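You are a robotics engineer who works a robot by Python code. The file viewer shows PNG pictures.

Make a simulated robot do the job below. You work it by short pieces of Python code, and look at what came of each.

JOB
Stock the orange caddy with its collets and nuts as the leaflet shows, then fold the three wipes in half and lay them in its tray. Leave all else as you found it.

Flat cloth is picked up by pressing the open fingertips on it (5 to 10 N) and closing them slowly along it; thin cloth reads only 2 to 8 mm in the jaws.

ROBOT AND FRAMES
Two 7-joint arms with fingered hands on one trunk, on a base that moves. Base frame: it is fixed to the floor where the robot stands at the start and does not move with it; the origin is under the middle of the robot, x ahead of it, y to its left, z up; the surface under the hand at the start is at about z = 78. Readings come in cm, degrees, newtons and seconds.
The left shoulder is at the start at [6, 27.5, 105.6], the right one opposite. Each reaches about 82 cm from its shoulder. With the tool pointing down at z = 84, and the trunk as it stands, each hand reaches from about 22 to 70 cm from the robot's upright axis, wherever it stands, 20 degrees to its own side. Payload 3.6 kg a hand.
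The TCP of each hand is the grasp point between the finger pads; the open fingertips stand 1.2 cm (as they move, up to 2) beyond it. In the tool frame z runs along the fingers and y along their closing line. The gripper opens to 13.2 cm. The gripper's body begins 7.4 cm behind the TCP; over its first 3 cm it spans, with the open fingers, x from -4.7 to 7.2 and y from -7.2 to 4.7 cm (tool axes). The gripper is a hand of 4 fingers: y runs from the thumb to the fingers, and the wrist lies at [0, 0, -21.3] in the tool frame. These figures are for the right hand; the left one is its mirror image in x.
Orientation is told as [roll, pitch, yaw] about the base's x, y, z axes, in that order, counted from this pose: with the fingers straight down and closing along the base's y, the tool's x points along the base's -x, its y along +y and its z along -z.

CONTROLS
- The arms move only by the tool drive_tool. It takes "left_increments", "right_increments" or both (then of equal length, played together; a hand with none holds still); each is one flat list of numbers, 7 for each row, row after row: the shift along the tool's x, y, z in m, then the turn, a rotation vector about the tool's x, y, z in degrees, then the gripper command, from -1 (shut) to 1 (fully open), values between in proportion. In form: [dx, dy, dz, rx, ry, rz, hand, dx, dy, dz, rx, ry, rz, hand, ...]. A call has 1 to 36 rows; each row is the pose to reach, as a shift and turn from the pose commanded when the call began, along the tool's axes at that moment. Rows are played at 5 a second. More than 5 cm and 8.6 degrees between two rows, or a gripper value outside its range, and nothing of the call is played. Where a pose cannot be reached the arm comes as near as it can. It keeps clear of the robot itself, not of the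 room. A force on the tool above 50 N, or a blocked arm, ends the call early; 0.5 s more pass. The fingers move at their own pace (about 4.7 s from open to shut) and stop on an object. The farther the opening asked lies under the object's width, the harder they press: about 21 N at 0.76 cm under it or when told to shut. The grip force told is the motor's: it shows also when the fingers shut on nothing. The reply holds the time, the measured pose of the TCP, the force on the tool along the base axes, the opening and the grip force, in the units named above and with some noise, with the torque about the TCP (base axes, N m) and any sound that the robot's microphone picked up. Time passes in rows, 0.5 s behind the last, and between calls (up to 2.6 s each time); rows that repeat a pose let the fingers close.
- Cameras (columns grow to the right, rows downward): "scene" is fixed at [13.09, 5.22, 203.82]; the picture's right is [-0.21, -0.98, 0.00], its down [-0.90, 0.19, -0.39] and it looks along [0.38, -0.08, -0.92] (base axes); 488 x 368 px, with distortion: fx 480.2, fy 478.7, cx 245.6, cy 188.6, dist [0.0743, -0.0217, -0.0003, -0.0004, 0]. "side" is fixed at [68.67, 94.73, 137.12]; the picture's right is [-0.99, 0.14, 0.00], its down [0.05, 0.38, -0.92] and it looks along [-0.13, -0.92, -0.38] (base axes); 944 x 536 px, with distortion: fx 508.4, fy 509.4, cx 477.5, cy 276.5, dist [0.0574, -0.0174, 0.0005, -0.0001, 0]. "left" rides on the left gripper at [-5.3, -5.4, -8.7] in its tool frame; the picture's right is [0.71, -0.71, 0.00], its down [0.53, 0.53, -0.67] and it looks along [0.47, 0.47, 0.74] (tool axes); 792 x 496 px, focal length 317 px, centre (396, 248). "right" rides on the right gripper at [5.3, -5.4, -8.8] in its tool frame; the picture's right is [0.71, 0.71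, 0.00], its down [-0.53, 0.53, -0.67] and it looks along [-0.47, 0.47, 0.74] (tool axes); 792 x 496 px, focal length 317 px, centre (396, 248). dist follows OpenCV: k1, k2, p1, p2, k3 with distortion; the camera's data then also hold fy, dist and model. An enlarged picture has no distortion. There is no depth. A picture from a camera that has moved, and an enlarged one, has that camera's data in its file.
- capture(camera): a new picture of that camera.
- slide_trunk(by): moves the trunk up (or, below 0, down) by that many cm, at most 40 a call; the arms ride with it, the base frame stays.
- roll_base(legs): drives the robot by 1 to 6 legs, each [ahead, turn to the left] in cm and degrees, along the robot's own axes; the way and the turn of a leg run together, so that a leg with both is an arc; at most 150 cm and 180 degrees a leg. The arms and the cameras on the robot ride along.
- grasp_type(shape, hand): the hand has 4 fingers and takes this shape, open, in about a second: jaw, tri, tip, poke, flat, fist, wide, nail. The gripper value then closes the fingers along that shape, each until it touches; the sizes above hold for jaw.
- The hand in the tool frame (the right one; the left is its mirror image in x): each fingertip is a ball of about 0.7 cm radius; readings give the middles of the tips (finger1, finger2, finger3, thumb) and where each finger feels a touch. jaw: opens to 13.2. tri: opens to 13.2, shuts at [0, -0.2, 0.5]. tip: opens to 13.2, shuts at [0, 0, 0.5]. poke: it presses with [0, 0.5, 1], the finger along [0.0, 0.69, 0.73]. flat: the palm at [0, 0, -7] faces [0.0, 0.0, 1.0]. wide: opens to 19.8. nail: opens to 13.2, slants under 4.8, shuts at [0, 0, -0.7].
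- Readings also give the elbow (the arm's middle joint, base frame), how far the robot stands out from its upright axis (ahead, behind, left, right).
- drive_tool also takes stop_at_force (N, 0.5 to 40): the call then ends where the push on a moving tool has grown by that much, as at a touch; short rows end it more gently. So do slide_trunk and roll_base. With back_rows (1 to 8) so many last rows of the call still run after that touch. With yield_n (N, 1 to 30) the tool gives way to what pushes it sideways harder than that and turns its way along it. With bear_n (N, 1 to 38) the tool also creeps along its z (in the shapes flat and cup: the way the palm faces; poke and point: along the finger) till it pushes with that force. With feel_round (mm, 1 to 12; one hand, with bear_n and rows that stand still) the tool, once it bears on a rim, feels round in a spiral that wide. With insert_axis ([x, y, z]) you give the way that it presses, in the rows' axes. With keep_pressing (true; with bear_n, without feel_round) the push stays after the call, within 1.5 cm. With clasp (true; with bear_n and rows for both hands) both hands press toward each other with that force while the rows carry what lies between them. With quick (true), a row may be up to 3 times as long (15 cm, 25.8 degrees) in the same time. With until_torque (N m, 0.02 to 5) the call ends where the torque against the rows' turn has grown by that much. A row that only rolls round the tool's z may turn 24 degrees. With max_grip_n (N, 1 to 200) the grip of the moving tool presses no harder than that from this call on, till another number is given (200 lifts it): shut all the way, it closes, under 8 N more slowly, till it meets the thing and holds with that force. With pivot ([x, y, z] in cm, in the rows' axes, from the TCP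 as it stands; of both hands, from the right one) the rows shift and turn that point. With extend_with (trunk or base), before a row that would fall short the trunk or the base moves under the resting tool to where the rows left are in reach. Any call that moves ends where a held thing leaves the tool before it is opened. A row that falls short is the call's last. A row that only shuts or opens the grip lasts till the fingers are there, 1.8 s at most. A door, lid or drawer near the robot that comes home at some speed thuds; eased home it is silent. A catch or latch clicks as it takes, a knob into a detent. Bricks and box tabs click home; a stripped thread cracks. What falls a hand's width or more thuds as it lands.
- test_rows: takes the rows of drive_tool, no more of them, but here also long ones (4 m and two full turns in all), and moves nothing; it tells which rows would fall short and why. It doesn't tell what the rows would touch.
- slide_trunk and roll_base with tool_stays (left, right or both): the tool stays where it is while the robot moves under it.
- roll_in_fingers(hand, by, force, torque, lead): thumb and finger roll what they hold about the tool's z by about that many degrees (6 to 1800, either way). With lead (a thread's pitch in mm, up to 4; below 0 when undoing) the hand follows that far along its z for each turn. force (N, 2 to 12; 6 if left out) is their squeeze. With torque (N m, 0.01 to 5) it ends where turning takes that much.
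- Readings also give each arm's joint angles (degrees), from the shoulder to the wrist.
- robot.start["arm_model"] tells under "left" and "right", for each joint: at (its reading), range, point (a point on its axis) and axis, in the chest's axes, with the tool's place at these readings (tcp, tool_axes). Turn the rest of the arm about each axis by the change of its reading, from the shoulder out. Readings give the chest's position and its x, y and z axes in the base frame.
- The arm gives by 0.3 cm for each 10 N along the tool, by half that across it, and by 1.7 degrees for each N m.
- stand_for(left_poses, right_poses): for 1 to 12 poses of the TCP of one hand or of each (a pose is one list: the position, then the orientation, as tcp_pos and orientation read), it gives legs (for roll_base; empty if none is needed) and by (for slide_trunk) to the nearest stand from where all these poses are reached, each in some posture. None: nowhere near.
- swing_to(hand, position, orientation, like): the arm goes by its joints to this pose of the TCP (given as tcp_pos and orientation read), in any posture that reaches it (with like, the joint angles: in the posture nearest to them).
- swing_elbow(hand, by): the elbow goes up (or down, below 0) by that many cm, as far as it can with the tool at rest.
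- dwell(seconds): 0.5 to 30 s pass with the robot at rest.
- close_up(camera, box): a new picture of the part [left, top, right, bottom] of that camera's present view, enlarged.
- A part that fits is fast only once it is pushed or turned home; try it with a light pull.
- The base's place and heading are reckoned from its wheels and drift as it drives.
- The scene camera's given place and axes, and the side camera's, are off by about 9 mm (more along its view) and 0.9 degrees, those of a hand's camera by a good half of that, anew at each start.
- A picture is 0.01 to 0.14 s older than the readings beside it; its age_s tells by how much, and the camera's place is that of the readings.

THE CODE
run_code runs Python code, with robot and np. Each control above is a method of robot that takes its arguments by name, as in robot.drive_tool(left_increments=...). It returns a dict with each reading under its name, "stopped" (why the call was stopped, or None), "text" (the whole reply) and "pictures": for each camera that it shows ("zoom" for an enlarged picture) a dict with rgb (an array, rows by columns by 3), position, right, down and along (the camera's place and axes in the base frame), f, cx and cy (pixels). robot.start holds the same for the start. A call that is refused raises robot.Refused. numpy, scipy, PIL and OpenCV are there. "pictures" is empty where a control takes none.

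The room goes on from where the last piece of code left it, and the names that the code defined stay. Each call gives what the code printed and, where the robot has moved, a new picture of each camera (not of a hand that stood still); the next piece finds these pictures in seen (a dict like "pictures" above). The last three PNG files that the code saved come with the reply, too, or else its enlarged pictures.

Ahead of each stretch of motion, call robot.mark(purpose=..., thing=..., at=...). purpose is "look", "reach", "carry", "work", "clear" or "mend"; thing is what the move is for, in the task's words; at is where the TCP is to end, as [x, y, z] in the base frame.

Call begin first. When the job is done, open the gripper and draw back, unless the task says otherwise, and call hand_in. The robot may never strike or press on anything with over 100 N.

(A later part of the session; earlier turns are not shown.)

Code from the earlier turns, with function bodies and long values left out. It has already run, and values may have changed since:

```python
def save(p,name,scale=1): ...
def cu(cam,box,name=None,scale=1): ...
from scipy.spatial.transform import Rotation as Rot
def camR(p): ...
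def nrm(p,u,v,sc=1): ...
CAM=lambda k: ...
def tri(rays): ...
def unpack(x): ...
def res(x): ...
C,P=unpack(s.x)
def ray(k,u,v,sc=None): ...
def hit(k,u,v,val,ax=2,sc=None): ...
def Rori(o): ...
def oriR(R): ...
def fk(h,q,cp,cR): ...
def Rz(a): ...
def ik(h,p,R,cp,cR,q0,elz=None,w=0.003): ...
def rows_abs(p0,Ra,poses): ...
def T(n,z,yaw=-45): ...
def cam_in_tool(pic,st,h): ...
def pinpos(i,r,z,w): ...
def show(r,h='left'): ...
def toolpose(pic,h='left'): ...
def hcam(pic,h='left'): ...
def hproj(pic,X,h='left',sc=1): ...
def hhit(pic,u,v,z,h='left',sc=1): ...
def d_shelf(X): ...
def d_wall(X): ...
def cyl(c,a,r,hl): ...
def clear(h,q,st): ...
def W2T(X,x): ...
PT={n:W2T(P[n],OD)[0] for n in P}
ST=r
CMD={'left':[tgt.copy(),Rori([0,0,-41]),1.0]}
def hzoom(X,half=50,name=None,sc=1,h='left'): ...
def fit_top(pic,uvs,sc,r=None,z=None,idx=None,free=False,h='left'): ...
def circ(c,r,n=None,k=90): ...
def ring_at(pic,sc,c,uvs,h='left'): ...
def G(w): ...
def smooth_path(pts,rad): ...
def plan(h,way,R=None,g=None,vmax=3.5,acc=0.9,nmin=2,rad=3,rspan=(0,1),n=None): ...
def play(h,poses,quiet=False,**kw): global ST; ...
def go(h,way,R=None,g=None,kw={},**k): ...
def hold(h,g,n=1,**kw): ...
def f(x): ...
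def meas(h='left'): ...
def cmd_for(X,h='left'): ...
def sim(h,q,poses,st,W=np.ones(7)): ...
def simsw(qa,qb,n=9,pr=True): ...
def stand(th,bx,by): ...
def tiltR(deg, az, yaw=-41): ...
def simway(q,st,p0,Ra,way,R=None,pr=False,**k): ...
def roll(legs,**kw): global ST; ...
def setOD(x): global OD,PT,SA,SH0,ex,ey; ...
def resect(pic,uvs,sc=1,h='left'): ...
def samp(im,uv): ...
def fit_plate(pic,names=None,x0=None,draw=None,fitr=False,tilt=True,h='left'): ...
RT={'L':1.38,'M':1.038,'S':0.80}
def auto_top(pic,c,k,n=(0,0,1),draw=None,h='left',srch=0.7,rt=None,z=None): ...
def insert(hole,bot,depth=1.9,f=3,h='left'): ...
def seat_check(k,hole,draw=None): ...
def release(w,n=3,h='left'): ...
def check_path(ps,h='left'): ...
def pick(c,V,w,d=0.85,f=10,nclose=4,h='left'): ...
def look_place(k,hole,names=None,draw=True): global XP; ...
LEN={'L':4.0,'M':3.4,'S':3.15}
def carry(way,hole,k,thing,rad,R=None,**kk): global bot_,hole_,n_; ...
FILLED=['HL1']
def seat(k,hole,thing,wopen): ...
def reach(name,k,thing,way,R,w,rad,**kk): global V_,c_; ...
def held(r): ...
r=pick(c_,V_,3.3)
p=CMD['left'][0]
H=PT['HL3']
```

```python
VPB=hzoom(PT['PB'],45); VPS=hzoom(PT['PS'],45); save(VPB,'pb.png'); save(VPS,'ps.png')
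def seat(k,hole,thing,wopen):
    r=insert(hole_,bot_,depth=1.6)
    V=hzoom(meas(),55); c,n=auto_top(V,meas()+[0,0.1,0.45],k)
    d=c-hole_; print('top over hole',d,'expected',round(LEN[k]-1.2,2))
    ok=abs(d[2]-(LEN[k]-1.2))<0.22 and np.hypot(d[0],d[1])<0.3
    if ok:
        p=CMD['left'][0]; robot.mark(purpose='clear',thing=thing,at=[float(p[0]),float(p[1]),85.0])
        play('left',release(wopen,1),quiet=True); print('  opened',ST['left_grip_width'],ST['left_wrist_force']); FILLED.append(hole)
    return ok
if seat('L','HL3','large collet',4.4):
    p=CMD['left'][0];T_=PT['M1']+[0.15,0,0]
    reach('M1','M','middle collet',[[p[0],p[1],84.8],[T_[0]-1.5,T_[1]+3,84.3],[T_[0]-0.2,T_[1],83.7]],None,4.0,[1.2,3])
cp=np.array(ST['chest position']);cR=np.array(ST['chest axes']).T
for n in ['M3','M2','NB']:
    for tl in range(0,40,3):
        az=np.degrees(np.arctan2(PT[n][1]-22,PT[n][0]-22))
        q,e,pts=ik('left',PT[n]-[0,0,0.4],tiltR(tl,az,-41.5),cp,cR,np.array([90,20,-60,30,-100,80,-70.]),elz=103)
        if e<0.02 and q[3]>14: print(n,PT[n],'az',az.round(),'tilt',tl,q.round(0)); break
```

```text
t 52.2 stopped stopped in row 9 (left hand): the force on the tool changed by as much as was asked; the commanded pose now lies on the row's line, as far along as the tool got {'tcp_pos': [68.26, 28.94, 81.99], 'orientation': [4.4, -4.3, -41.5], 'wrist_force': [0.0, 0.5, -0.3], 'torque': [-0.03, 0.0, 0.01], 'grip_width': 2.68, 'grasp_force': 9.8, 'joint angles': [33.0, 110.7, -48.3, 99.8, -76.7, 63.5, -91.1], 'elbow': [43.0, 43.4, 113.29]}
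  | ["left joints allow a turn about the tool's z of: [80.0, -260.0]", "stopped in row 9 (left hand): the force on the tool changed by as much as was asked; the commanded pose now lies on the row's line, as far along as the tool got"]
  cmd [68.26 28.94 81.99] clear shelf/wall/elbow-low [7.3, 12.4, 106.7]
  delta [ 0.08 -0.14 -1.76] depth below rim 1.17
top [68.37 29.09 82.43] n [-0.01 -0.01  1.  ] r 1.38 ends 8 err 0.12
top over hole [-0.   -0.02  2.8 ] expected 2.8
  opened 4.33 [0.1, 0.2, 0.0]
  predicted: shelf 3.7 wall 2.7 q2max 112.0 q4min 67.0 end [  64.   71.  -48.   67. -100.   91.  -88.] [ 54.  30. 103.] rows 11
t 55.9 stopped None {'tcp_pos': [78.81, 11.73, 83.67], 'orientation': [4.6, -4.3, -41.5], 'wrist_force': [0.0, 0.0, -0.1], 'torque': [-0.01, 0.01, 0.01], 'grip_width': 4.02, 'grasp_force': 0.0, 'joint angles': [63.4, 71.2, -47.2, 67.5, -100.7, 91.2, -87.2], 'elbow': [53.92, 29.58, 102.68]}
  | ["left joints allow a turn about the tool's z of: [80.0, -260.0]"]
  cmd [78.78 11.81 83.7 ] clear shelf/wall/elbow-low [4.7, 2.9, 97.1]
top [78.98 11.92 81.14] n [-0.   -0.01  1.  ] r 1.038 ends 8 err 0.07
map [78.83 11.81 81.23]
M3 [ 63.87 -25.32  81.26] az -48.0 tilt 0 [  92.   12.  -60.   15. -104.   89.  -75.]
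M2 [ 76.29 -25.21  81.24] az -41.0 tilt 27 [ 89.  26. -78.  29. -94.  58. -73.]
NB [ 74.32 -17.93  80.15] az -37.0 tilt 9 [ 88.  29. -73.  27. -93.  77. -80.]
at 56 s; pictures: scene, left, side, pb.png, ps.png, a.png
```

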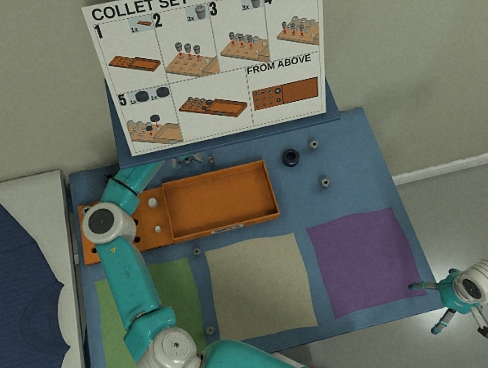

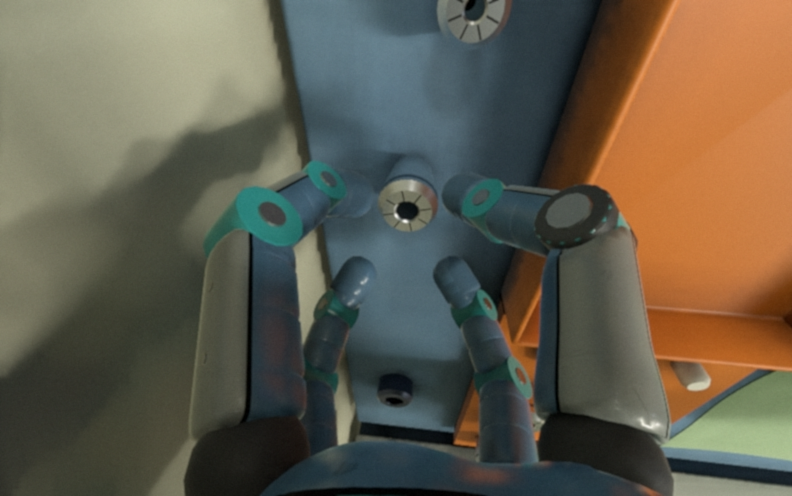

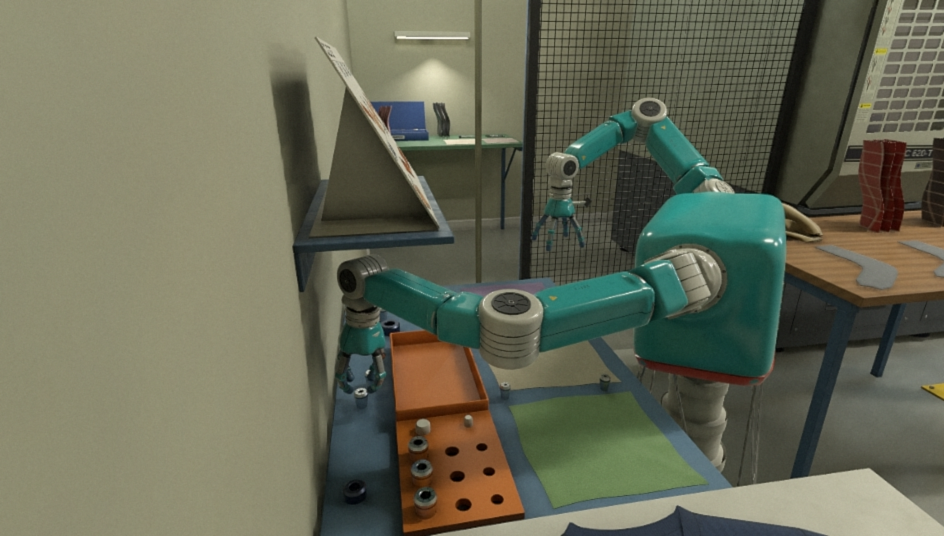

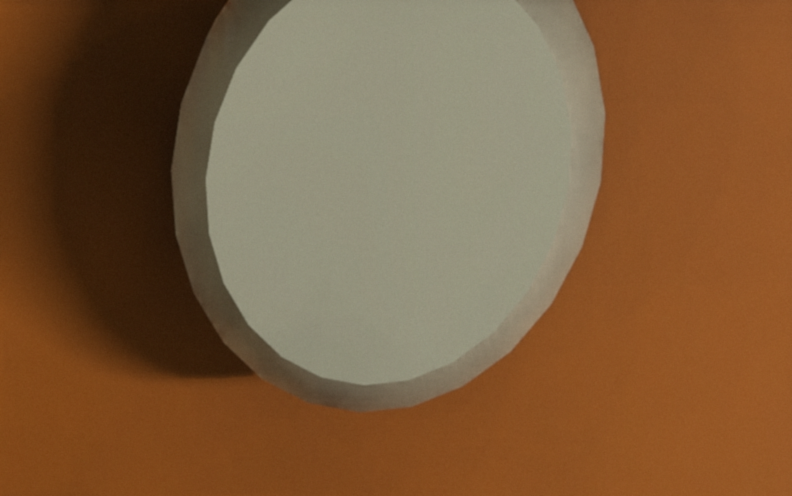

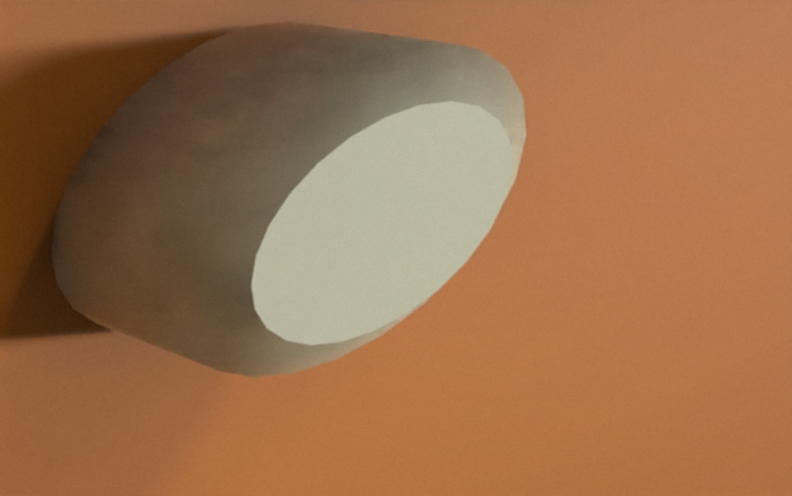

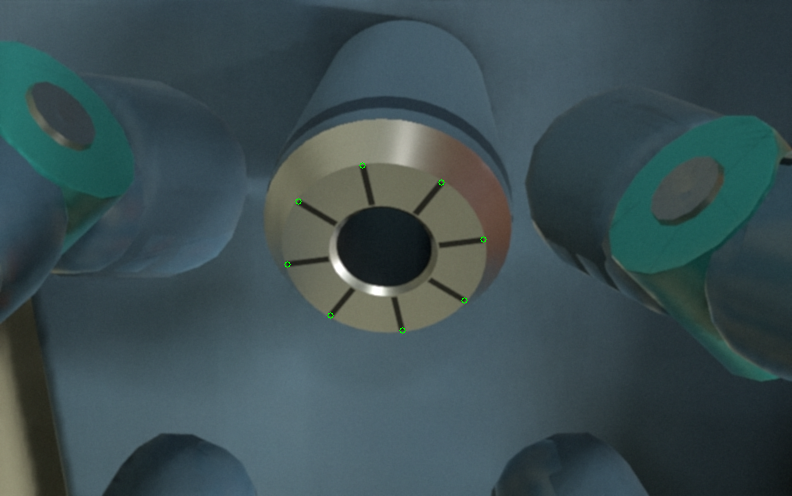

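```python
RT['M']=1.03;RT['S']=0.78
c_,n=auto_top(V_,PT['M1'],'M')
r=pick(c_,V_,2.6,d=0.8); assert held(r)
p=CMD['left'][0];H=PT['HM1']
carry([[p[0]-0.3,p[1]+0.2,85.9],[63,22,85.8],[H[0]-0.1,H[1]-5,84.9],[H[0]-0.15,H[1]-0.05,84.3]],'HM1','M','middle collet',[2,7,3])
```

```text
top [78.98 11.86 81.22] n [-0.   -0.01  1.  ] r 1.03 ends 8 err 0.07
  pick delta [ 0.13  0.03 -2.75]
t 58.4 stopped None {'tcp_pos': [78.99, 11.82, 80.84], 'orientation': [4.6, -4.3, -41.5], 'wrist_force': [-0.2, 0.1, -0.1], 'torque': [-0.01, -0.03, 0.01], 'grip_width': 2.56, 'grasp_force': 9.7, 'joint angles': [61.0, 70.0, -47.8, 66.7, -101.4, 88.0, -87.5], 'elbow': [53.81, 29.48, 101.5]}
  | ["left joints allow a turn about the tool's z of: [80.0, -260.0]"]
  cmd [78.91 11.84 80.95] clear shelf/wall/elbow-low [7.5, 2.7, 95.9]
  touch [[-1.25, 0.03, 0.34], [-0.01, 1.15, 0.31], [1.13, 0.05, 0.45], [-0.05, -1.24, 0.41]]
  predicted: shelf 2.2 wall 2.6 q2max 131.0 q4min 66.0 end [  36.  131.  -71.  106.  -58.   49. -114.] [ 36.  44. 121.] rows 16
t 62.1 stopped None {'tcp_pos': [62.16, 39.78, 84.35], 'orientation': [4.3, -4.4, -41.3], 'wrist_force': [0.0, 0.2, -0.9], 'torque': [-0.03, 0.0, 0.0], 'grip_width': 2.61, 'grasp_force': 9.9, 'joint angles': [34.3, 131.4, -69.6, 105.7, -57.1, 48.1, -114.7], 'elbow': [35.69, 43.6, 121.19]}
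  | ["left joints allow a turn about the tool's z of: [60.0, -320.0]"]
  cmd [62.12 39.79 84.3 ] clear shelf/wall/elbow-low [12.4, 18.4, 114.5]
plate fit [-0.07  0.1   0.1   0.03 -0.29 -0.05  0.    0.    0.  ] edges 151 inliers 148 med 0.006
top [62.17 39.86 84.95] n [-0.04  0.02  1.  ] r 1.03 ends 8 err 0.13
hole [62.21 39.94 79.76] bottom [62.29 39.79 81.55] delta [-0.08  0.15 -1.79]
at 62 s; pictures: scene, left, side, a.png, b.png
```

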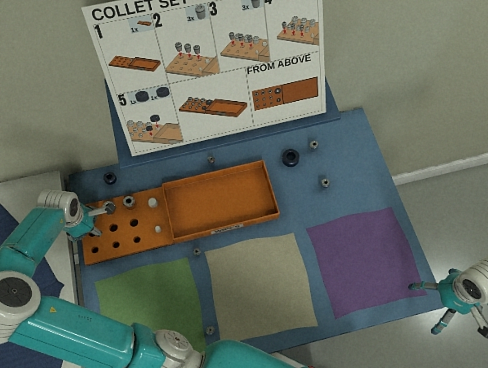

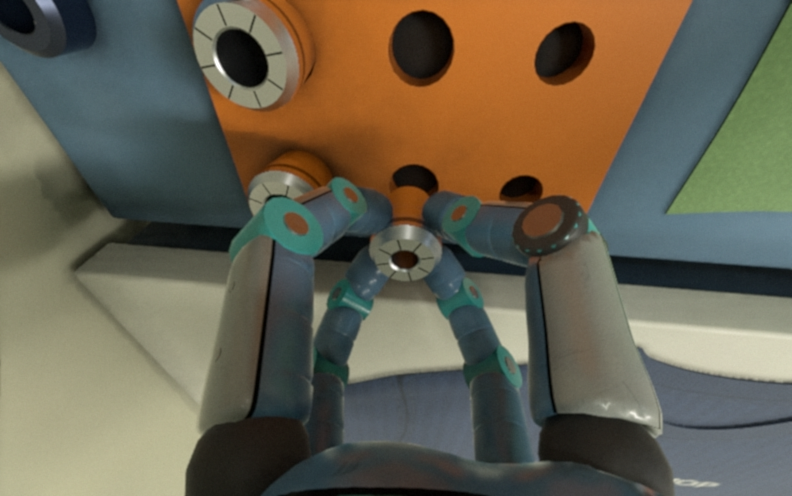

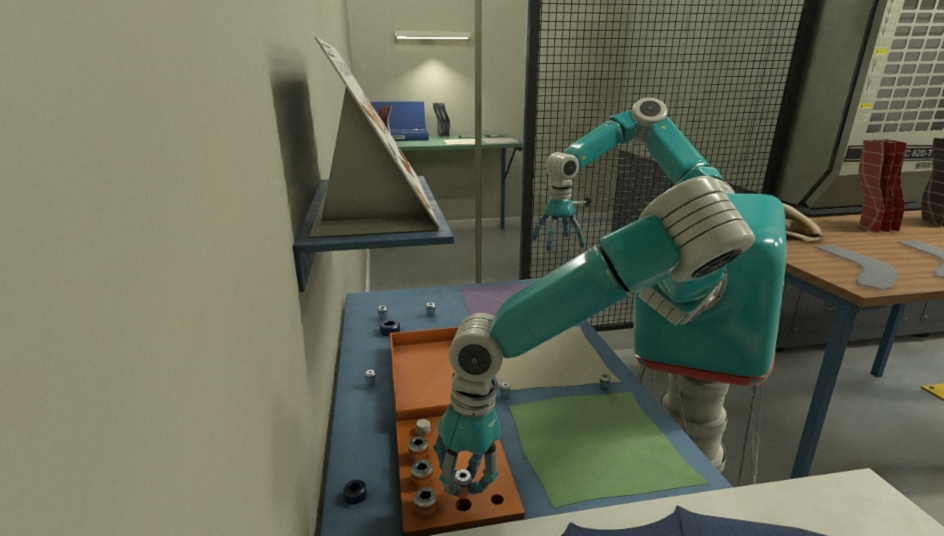

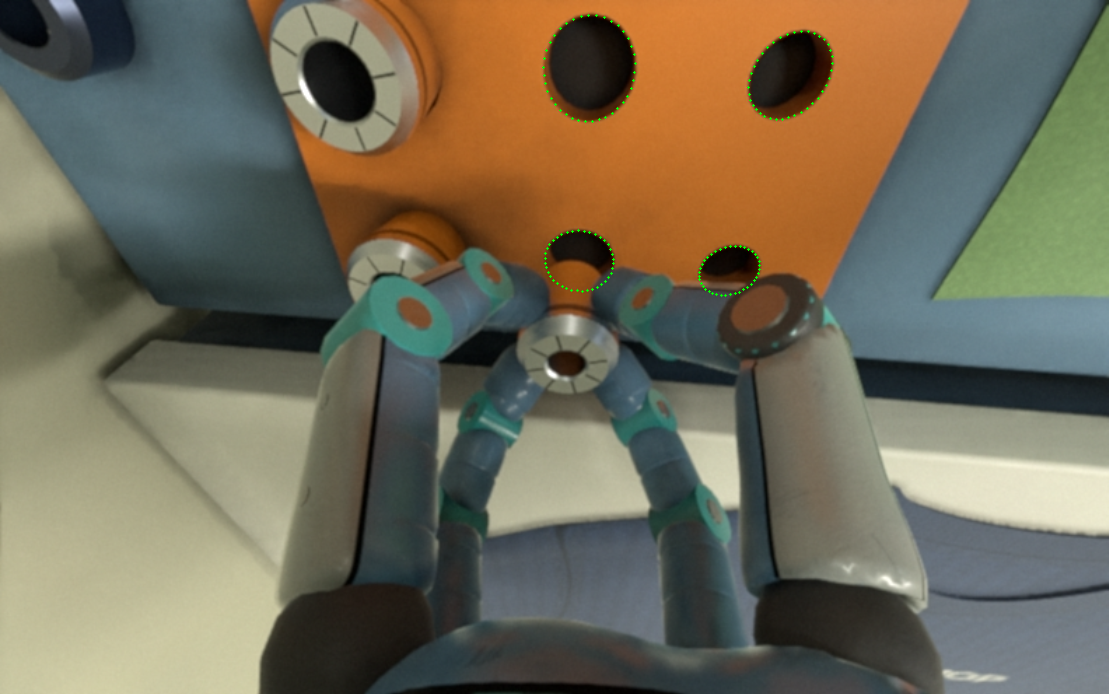

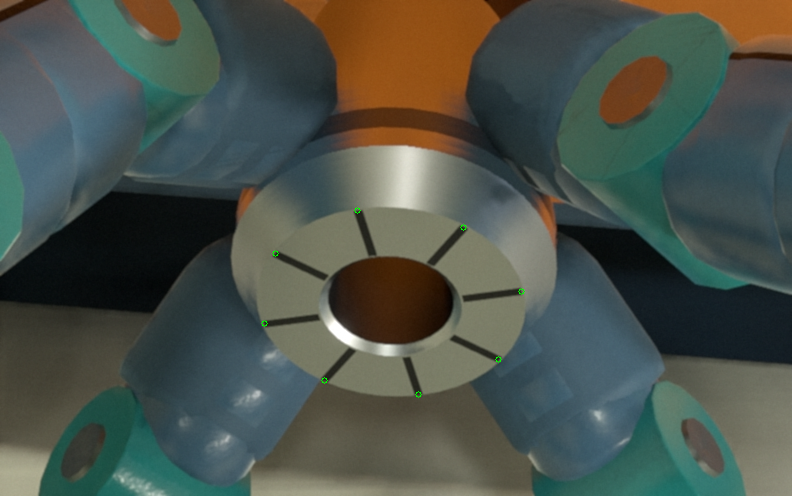

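```python
def insert(hole,bot,depth=1.9,f=3,h='left',n=None):
    p,Ra,g=CMD[h]; m=meas(h); dR=np.eye(3); bot=np.array(bot)
    n=n_ if n is None else n
    if np.hypot(n[0],n[1])>0.02:
        dR=Rot.from_rotvec(np.cross(n,[0,0,1])).as_matrix(); bot=m+dR@(bot-m)
    d=np.array(hole)-bot; gap=-d[2]
    a=p+[d[0],d[1],-max(gap-0.9,0)*0.6]; b=p+[d[0],d[1],-gap-depth]
    ps=plan(h,[a,b],dR@Ra,vmax=0.5,acc=0.4,rad=0.4,rspan=(0,0.35))
    r=play(h,ps,stop_at_force=f,quiet=True)
    print('  stop',r['stopped'] and r['stopped'][:20],r[h+'_tcp_pos'],r[h+'_wrist_force'],'delta',d,'depth below rim',round(m[2]-meas(h)[2]-gap,2),[l for l in r['text'].split('\n') if 'sound' in l or 'click' in l or 'heard' in l]); return r
if seat('M','HM1','middle collet',3.9):
    p=CMD['left'][0];T_=PT['M3']+[0.1,0,0]
    reach('M3','M','middle collet',[[p[0],p[1],84.6],[58,20,84.6],[T_[0]-1,T_[1]+5,84.4],[T_[0]-0.15,T_[1]+0.1,83.6]],tiltR(4,-48,-41.5),4.0,[1.2,10,4],rspan=(0.2,0.9))
```

```text
stop stopped in row 9 (le [62.1, 39.85, 81.29] [0.1, 0.2, -1.0] delta [ 0.02  0.09 -1.79] depth below rim 1.27 []
top [62.12 39.92 81.9 ] n [-0. -0.  1.] r 1.03 ends 8 err 0.31
top over hole [-0.09 -0.02  2.14] expected 2.2
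  opened 3.92 [0.2, 0.1, 0.3]
  predicted: shelf 4.1 wall 17.5 q2max 130.0 q4min 38.0 end [  88.   21.  -55.   38. -109.   92.  -64.] [ 49.   1. 103.] rows 24
t 71.1 stopped None {'tcp_pos': [63.92, -25.24, 83.39], 'orientation': [-0.1, -3.9, -41.4], 'wrist_force': [0.1, 0.4, 0.0], 'torque': [-0.04, 0.02, 0.01], 'grip_width': 3.9, 'grasp_force': 0.0, 'joint angles': [88.1, 21.3, -55.1, 38.1, -108.8, 92.4, -63.9], 'elbow': [49.2, 1.31, 102.68]}
  | ["left joints allow a turn about the tool's z of: [110.0, -240.0]"]
  cmd [ 63.82 -25.22  83.6 ] clear shelf/wall/elbow-low [5.1, 18.9, 96.5]
top [ 64.23 -25.48  81.3 ] n [-0.01 -0.01  1.  ] r 1.03 ends 8 err 0.07
map [ 63.87 -25.32  81.26]
at 71 s; pictures: scene, left, side, a.png
```

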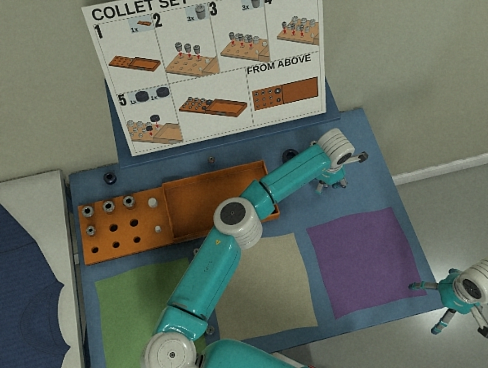

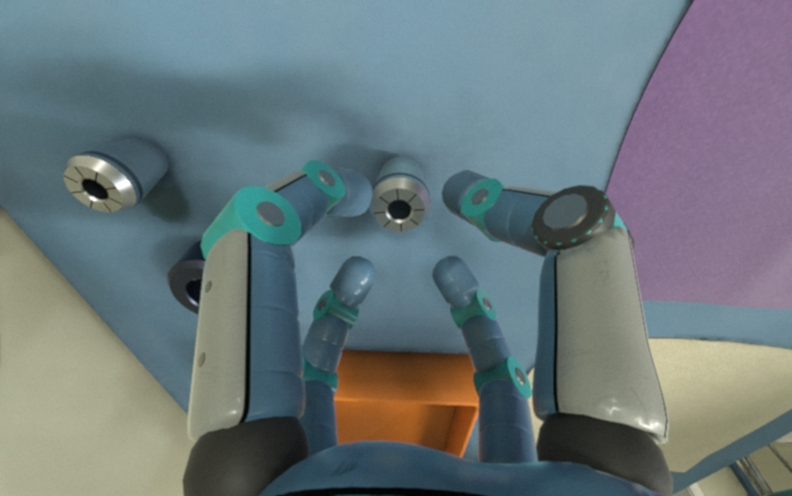

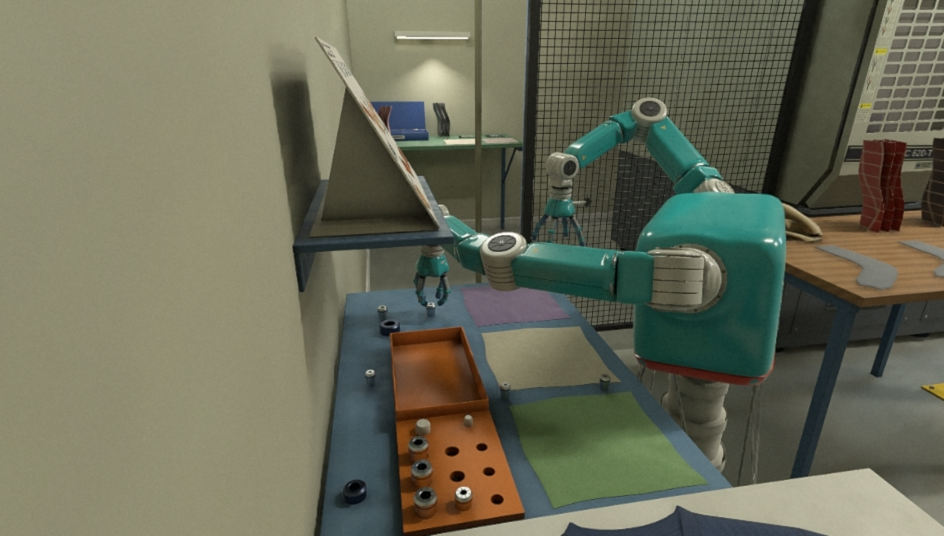

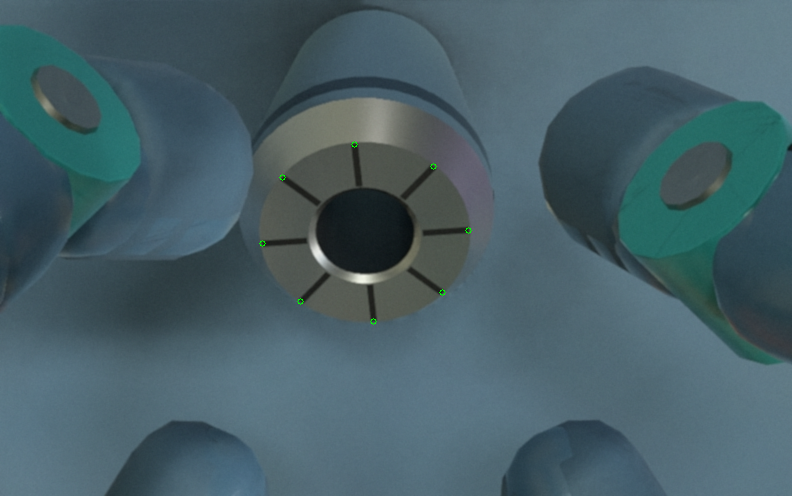

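```python
Vm2=hzoom(PT['M2'],50); print(auto_top(Vm2,PT['M2'],'M',srch=1.0),PT['M2'])
r=pick(c_,V_,2.6,d=0.8); assert held(r)
p=CMD['left'][0];H=PT['HM2']
carry([[p[0]-0.5,p[1]+0.5,86.0],[60,5,85.9],[61.5,22,85.7],[H[0]-0.1,H[1]-3,84.8],[H[0]-0.1,H[1]-0.0,84.3]],'HM2','M','middle collet',[2.5,10,5,2])
```

```text
top [ 76.64 -25.41  81.49] n [-0.01 -0.    1.  ] r 1.03 ends 8 err 0.11
(array([ 76.64, -25.41,  81.49]), array([-0.01, -0.  ,  1.  ])) [ 76.29 -25.21  81.24]
  pick delta [ 0.34 -0.31 -2.39]
t 74.0 stopped None {'tcp_pos': [64.24, -25.52, 81.01], 'orientation': [0.0, -4.0, -41.4], 'wrist_force': [0.1, 0.1, 0.0], 'torque': [-0.02, 0.01, 0.01], 'grip_width': 1.92, 'grasp_force': 9.9, 'joint angles': [87.1, 19.2, -56.0, 34.2, -109.3, 89.4, -65.8], 'elbow': [48.6, 0.72, 101.8]}
  | ["left joints allow a turn about the tool's z of: [100.0, -240.0]"]
  cmd [ 64.16 -25.53  81.21] clear shelf/wall/elbow-low [7.4, 18.8, 95.6]
  touch [[-1.27, 0.15, 0.48], [-0.02, 1.35, 0.48], [1.34, -0.11, 0.52], [-0.02, -1.1, 0.45]]
  predicted: shelf 2.7 wall 16.7 q2max 128.0 q4min 34.0 end [  28.  128.  -58.  106.  -55.   52. -109.] [ 38.  43. 120.] rows 23
t 79.1 stopped None {'tcp_pos': [62.5, 34.29, 84.3], 'orientation': [-0.4, -3.9, -41.3], 'wrist_force': [-0.1, 0.0, -0.9], 'torque': [0.0, -0.01, 0.02], 'grip_width': 1.92, 'grasp_force': 9.8, 'joint angles': [30.2, 127.5, -59.1, 106.2, -56.3, 53.1, -108.5], 'elbow': [37.71, 43.2, 120.21]}
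  | ["left joints allow a turn about the tool's z of: [60.0, -310.0]"]
  cmd [62.51 34.27 84.3 ] clear shelf/wall/elbow-low [8.6, 16.8, 113.5]
plate fit [-0.02  0.08  0.   -0.09 -0.14  0.01 -0.    0.   -0.  ] edges 190 inliers 186 med 0.008
top [62.58 34.46 84.65] n [0.   0.01 1.  ] r 1.03 ends 8 err 0.09
hole [62.58 34.36 79.66] bottom [62.57 34.42 81.25] delta [ 0.01 -0.06 -1.58]
at 79 s; pictures: scene, left, side, a.png, b.png
```

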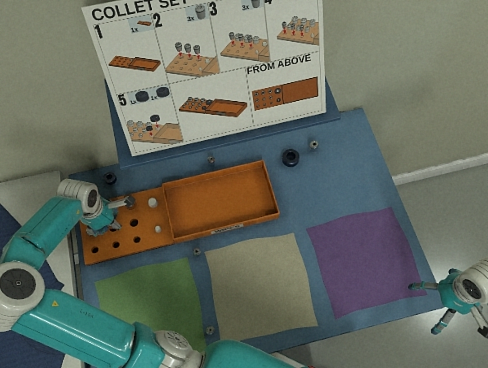

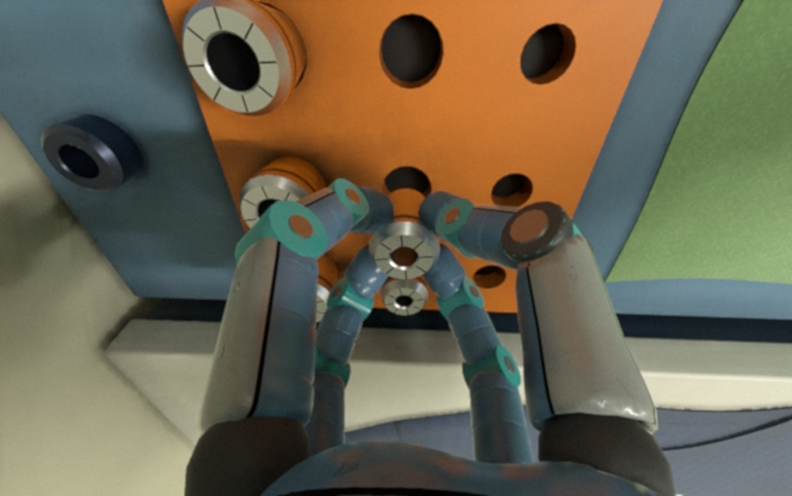

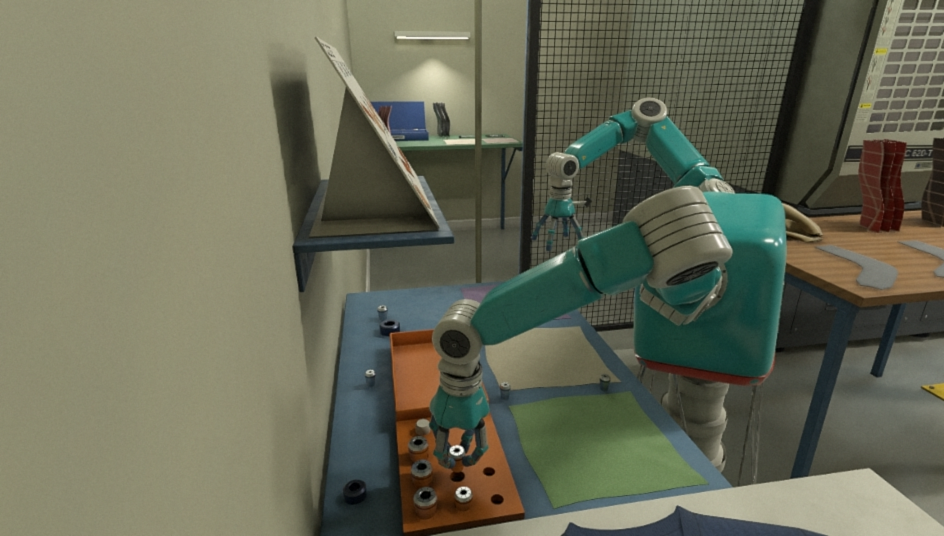

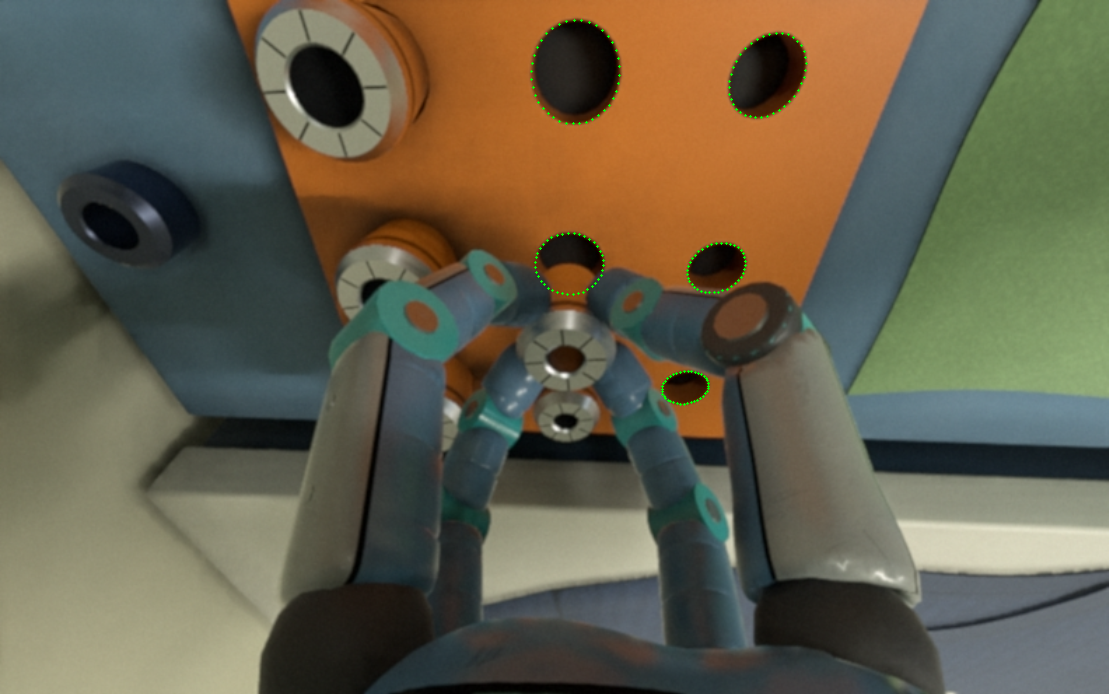

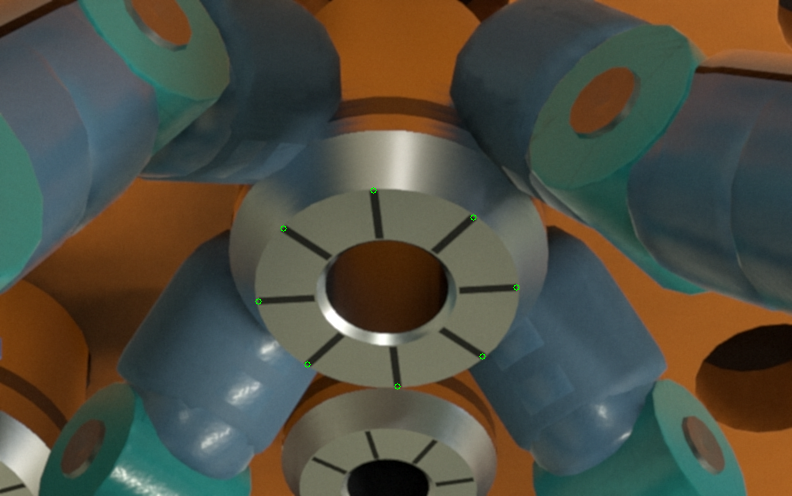

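```python
if seat('M','HM2','middle collet',3.9):
    p=CMD['left'][0]
    robot.mark(purpose='reach',thing='middle collet',at=[76.6,-25.4,81.0])
    ps=plan('left',[[p[0],p[1],84.6],[61,18,84.8],[70,-3,85.0]],tiltR(6,-25,-25),g=G(4.0),rad=[1.2,8],rspan=(0.2,1))
    sh,wl=check_path(ps); assert sh>1
    play('left',ps)
    r=roll([[0,-17]])
```

```text
stop stopped in row 8 (le [62.51, 34.18, 81.5] [-0.7, -0.3, 0.3] delta [ 0.01 -0.06 -1.58] depth below rim 1.22 []
top [62.58 34.3  81.88] n [0.01 0.   1.  ] r 1.03 ends 8 err 0.1
top over hole [ 0.   -0.06  2.21] expected 2.2
  opened 3.94 [-0.1, 0.0, 0.0]
  predicted: shelf 3.5 wall 12.1 q2max 127.0 q4min 81.0 end [  68.   59.  -46.   81. -103.   97.  -47.] [ 55.  23. 101.] rows 16
t 86.0 stopped None {'tcp_pos': [70.11, -3.02, 84.91], 'orientation': [0.2, -6.0, -25.1], 'wrist_force': [-0.1, 0.2, -0.1], 'torque': [-0.03, -0.02, 0.01], 'grip_width': 3.99, 'grasp_force': 0.1, 'joint angles': [67.6, 59.0, -45.2, 81.4, -104.2, 97.8, -47.2], 'elbow': [55.0, 23.2, 100.81]}
  | ["left joints allow a turn about the tool's z of: [120.0, -220.0]"]
  cmd [70. -3. 85.] clear shelf/wall/elbow-low [3.5, 12.1, 94.7]
base [4.08, 1.71, -52.9] [5.45, 0.27, 103.27]
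t 87.4 stopped None {'tcp_pos': [67.3, -21.41, 84.96], 'orientation': [0.2, -6.1, -42.0], 'wrist_force': [-0.1, 0.3, -0.2], 'torque': [-0.05, -0.01, 0.01], 'grip_width': 3.99, 'grasp_force': 0.1, 'joint angles': [67.6, 59.1, -45.2, 81.7, -104.1, 97.8, -47.1], 'elbow': [60.62, 8.01, 100.81]}
at 87 s; pictures: scene, right, left, side, 147_zoom.png
```

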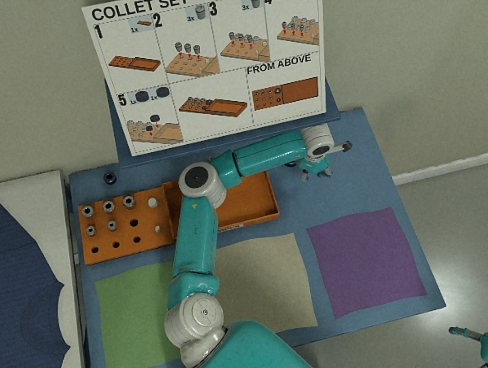

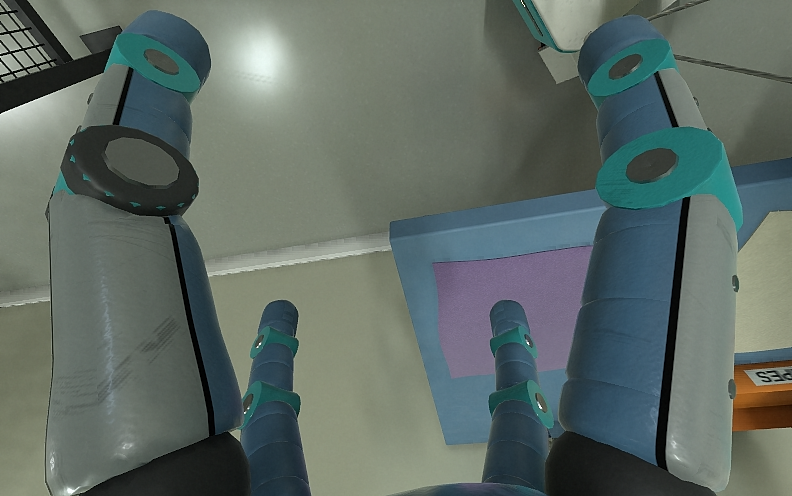

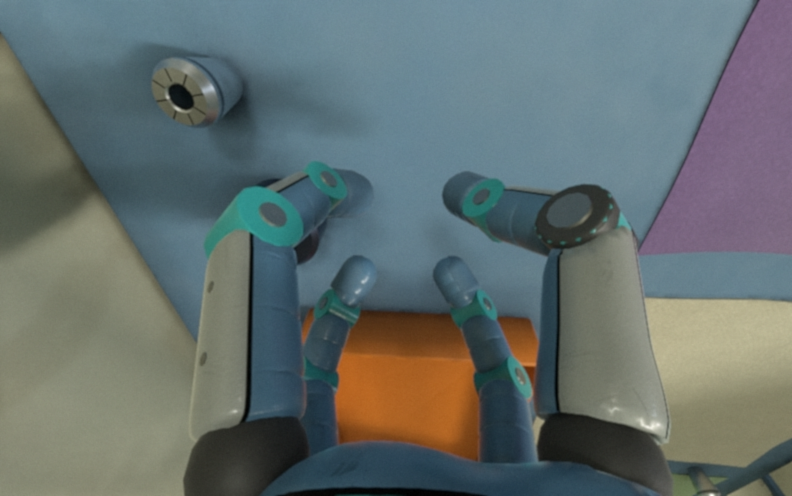

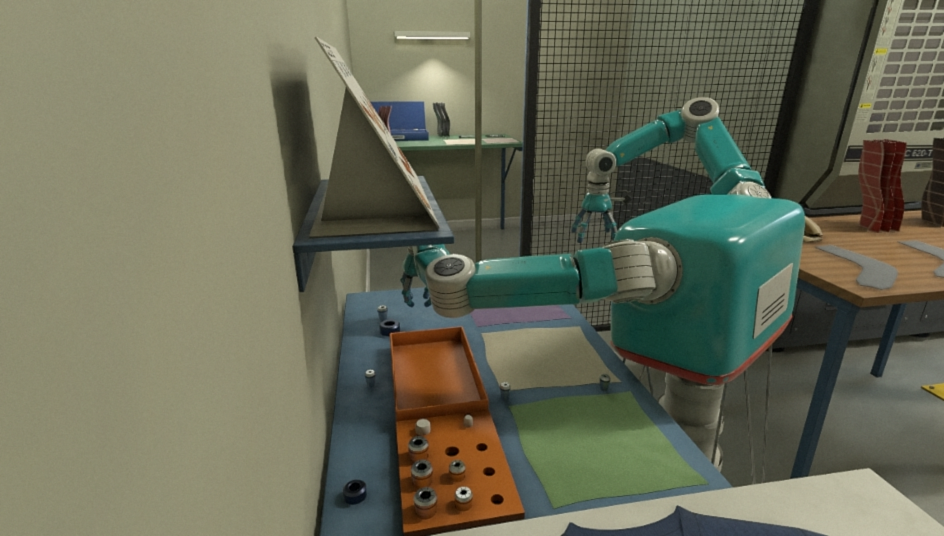

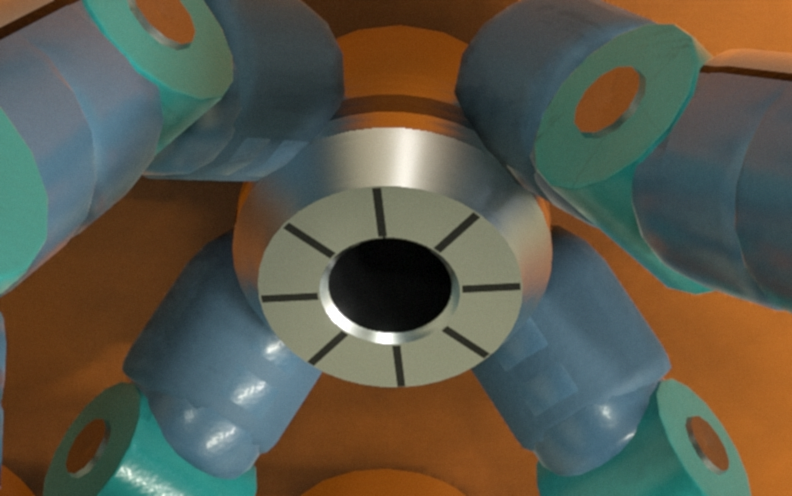

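```python
g0=hhit(seen['left'],181,94,81.3); V=hzoom(g0,50); c0,n=auto_top(V,g0,'M'); PT['M2']=c0
T_=c0
reach('M2','M','middle collet',[[T_[0]-2.5,T_[1]+1,84.3],[T_[0]-0.25,T_[1]+0.1,83.7]],tiltR(6,-41,-42),4.0,[3])
assert np.linalg.norm(c_-c0)<0.5
r=pick(c_,V_,2.6,d=0.8); assert held(r)
p=CMD['left'][0]
robot.mark(purpose='carry',thing='middle collet',at=[63.0,28.8,81.5])
ps=plan('left',[[p[0]-0.6,p[1]+0.5,86.0],[66,-17,86.1]],rad=[2.5]); sh,wl=check_path(ps); assert sh>1
play('left',ps)
r=roll([[0,18]])
```

```text
top [ 76.7  -25.04  81.29] n [-0.01 -0.    1.  ] r 1.03 ends 8 err 0.07
  predicted: shelf 3.5 wall 6.7 q2max 59.0 q4min 40.0 end [  79.   46.  -50.   40. -109.   91.  -72.] [ 58.  -0. 102.] rows 7
t 89.1 stopped None {'tcp_pos': [76.57, -25.0, 83.62], 'orientation': [0.1, -6.0, -42.1], 'wrist_force': [-0.2, 0.2, -0.3], 'torque': [-0.03, -0.03, 0.02], 'grip_width': 3.99, 'grasp_force': 0.1, 'joint angles': [78.7, 46.5, -50.1, 40.2, -108.4, 90.9, -72.3], 'elbow': [58.01, -0.09, 102.5]}
  | ["left joints allow a turn about the tool's z of: [100.0, -250.0]"]
  cmd [ 76.45 -24.94  83.7 ] clear shelf/wall/elbow-low [4.8, 6.6, 96.4]
top [ 76.79 -24.97  81.32] n [-0.01 -0.    1.  ] r 1.03 ends 8 err 0.05
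map [ 76.7  -25.04  81.29]
  pick delta [ 0.21 -0.   -2.58]
t 91.7 stopped None {'tcp_pos': [76.76, -25.04, 81.01], 'orientation': [0.2, -6.1, -42.0], 'wrist_force': [0.1, 0.2, -0.1], 'torque': [-0.03, 0.01, 0.01], 'grip_width': 2.26, 'grasp_force': 9.9, 'joint angles': [76.9, 45.3, -50.6, 38.9, -108.6, 88.0, -72.9], 'elbow': [57.8, -0.2, 101.3]}
  | ["left joints allow a turn about the tool's z of: [100.0, -250.0]"]
  cmd [ 76.67 -24.95  81.12] clear shelf/wall/elbow-low [7.3, 6.6, 95.2]
  touch [[-1.19, -0.11, 0.39], [0.13, 1.18, 0.46], [1.32, 0.1, 0.58], [-0.12, -1.35, 0.44]]
  predicted: shelf 2.4 wall 6.7 q2max 67.0 q4min 40.0 end [  63.   67.  -43.   93. -100.   98.  -43.] [ 61.  13. 102.] rows 9
t 94.0 stopped None {'tcp_pos': [66.17, -17.11, 86.04], 'orientation': [0.1, -6.0, -42.0], 'wrist_force': [0.1, 0.1, -1.1], 'torque': [-0.01, 0.01, 0.01], 'grip_width': 2.35, 'grasp_force': 10.0, 'joint angles': [63.0, 66.9, -42.1, 93.0, -100.1, 98.4, -43.5], 'elbow': [61.18, 12.59, 101.51]}
  | ["left joints allow a turn about the tool's z of: [130.0, -220.0]"]
  cmd [ 66.  -17.   86.1] clear shelf/wall/elbow-low [2.3, 17.2, 95.5]
base [3.93, 0.61, -34.9] [5.18, -0.7, 103.28]
t 96.0 stopped None {'tcp_pos': [68.15, 1.43, 86.05], 'orientation': [0.1, -6.0, -24.1], 'wrist_force': [-0.2, 0.0, -1.0], 'torque': [-0.01, -0.04, 0.02], 'grip_width': 2.34, 'grasp_force': 10.5, 'joint angles': [63.1, 66.8, -42.1, 93.0, -100.1, 98.5, -43.4], 'elbow': [54.29, 28.19, 101.5]}
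at 96 s; pictures: scene, right, left, side, a.png
```

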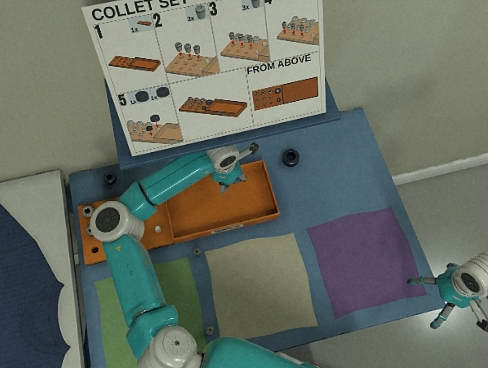

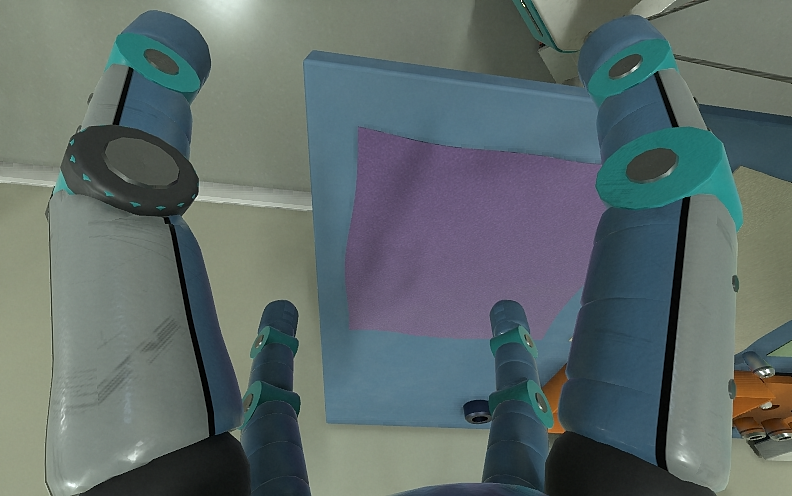

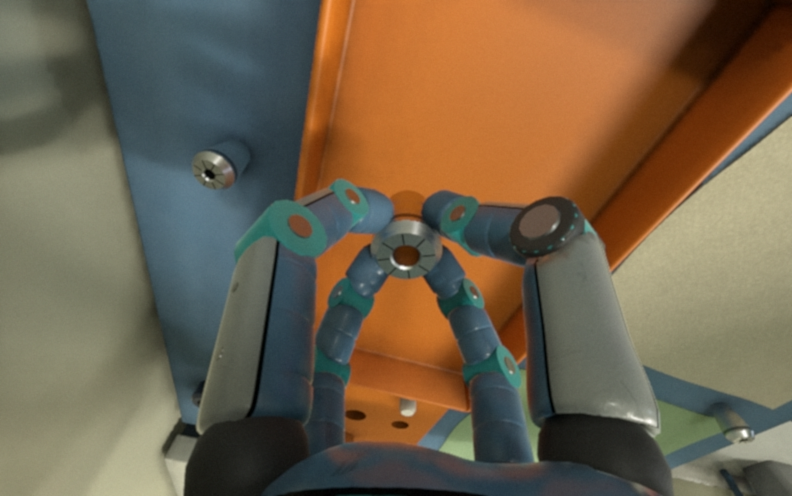

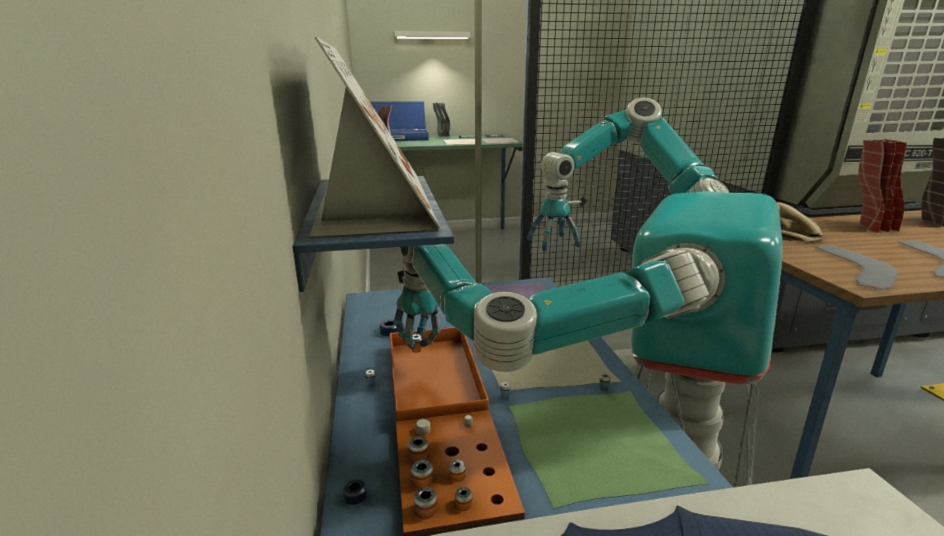

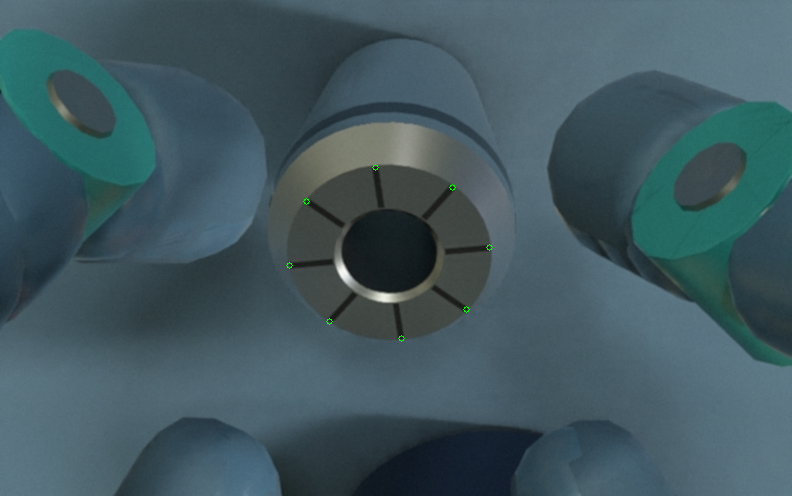

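```python
V=hzoom(PT['S1'],45); cS1,n=auto_top(V,PT['S1'],'S',srch=0.9); print(PT['S1'])
V=hzoom(meas(),55); c,n=auto_top(V,meas()+[0,0.1,0.4],'M')
resect(seen['left'],dict(S1=(209,174),HM3=(355,415),HS3=(400,425),S3=(742,436),tFL=(470,410)))
p=CMD['left'][0];H=PT['HM3']
Rn=Rz(-41.5+24.1)@Rot.from_rotvec(np.cross(n,[0,0,1])).as_matrix()@CMD['left'][1]
carry([[63,19,85.8],[H[0]-0.1,H[1]-3,84.9],[H[0]-0.1,H[1]-0.1,84.3]],'HM3','M','middle collet',[6,2],R=Rn)
```

```text
top [77.75  4.88 81.03] n [-0.01 -0.01  1.  ] r 0.78 ends 8 err 0.11
[77.58  4.83 80.97]
top [68.12  1.49 86.47] n [-0.02 -0.02  1.  ] r 1.03 ends 8 err 1.13
OD [ 0.85  0.32 -0.38  1.01] [ 0.1  0.2  0.1 -1.3 -0.1 -1.4  0.9  3.6 -2.   0.2 -0.9]
  predicted: shelf 2.4 wall 14.2 q2max 123.0 q4min 94.0 end [ 25. 123. -47. 109. -62.  55. -97.] [ 40.  43. 119.] rows 12
t 98.9 stopped None {'tcp_pos': [63.26, 28.72, 84.25], 'orientation': [-1.4, -5.3, -41.2], 'wrist_force': [-0.1, 0.2, -1.1], 'torque': [-0.03, -0.02, 0.02], 'grip_width': 2.29, 'grasp_force': 10.1, 'joint angles': [23.0, 123.2, -44.6, 108.6, -60.4, 54.7, -98.0], 'elbow': [39.61, 42.81, 119.0]}
  | ["left joints allow a turn about the tool's z of: [70.0, -300.0]"]
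  cmd [63.05 28.75 84.3 ] clear shelf/wall/elbow-low [5.3, 16.4, 112.2]
plate fit [-0.21 -0.01  0.18 -0.01  0.04 -0.01  0.   -0.   -0.02] edges 101 inliers 97 med 0.008
top [63.27 28.8  84.69] n [0.01 0.01 1.  ] r 1.03 ends 8 err 0.07
hole [62.94 28.84 79.65] bottom [63.25 28.77 81.29] delta [-0.31  0.07 -1.64]
at 99 s; pictures: scene, left, side, a.png, b.png
```

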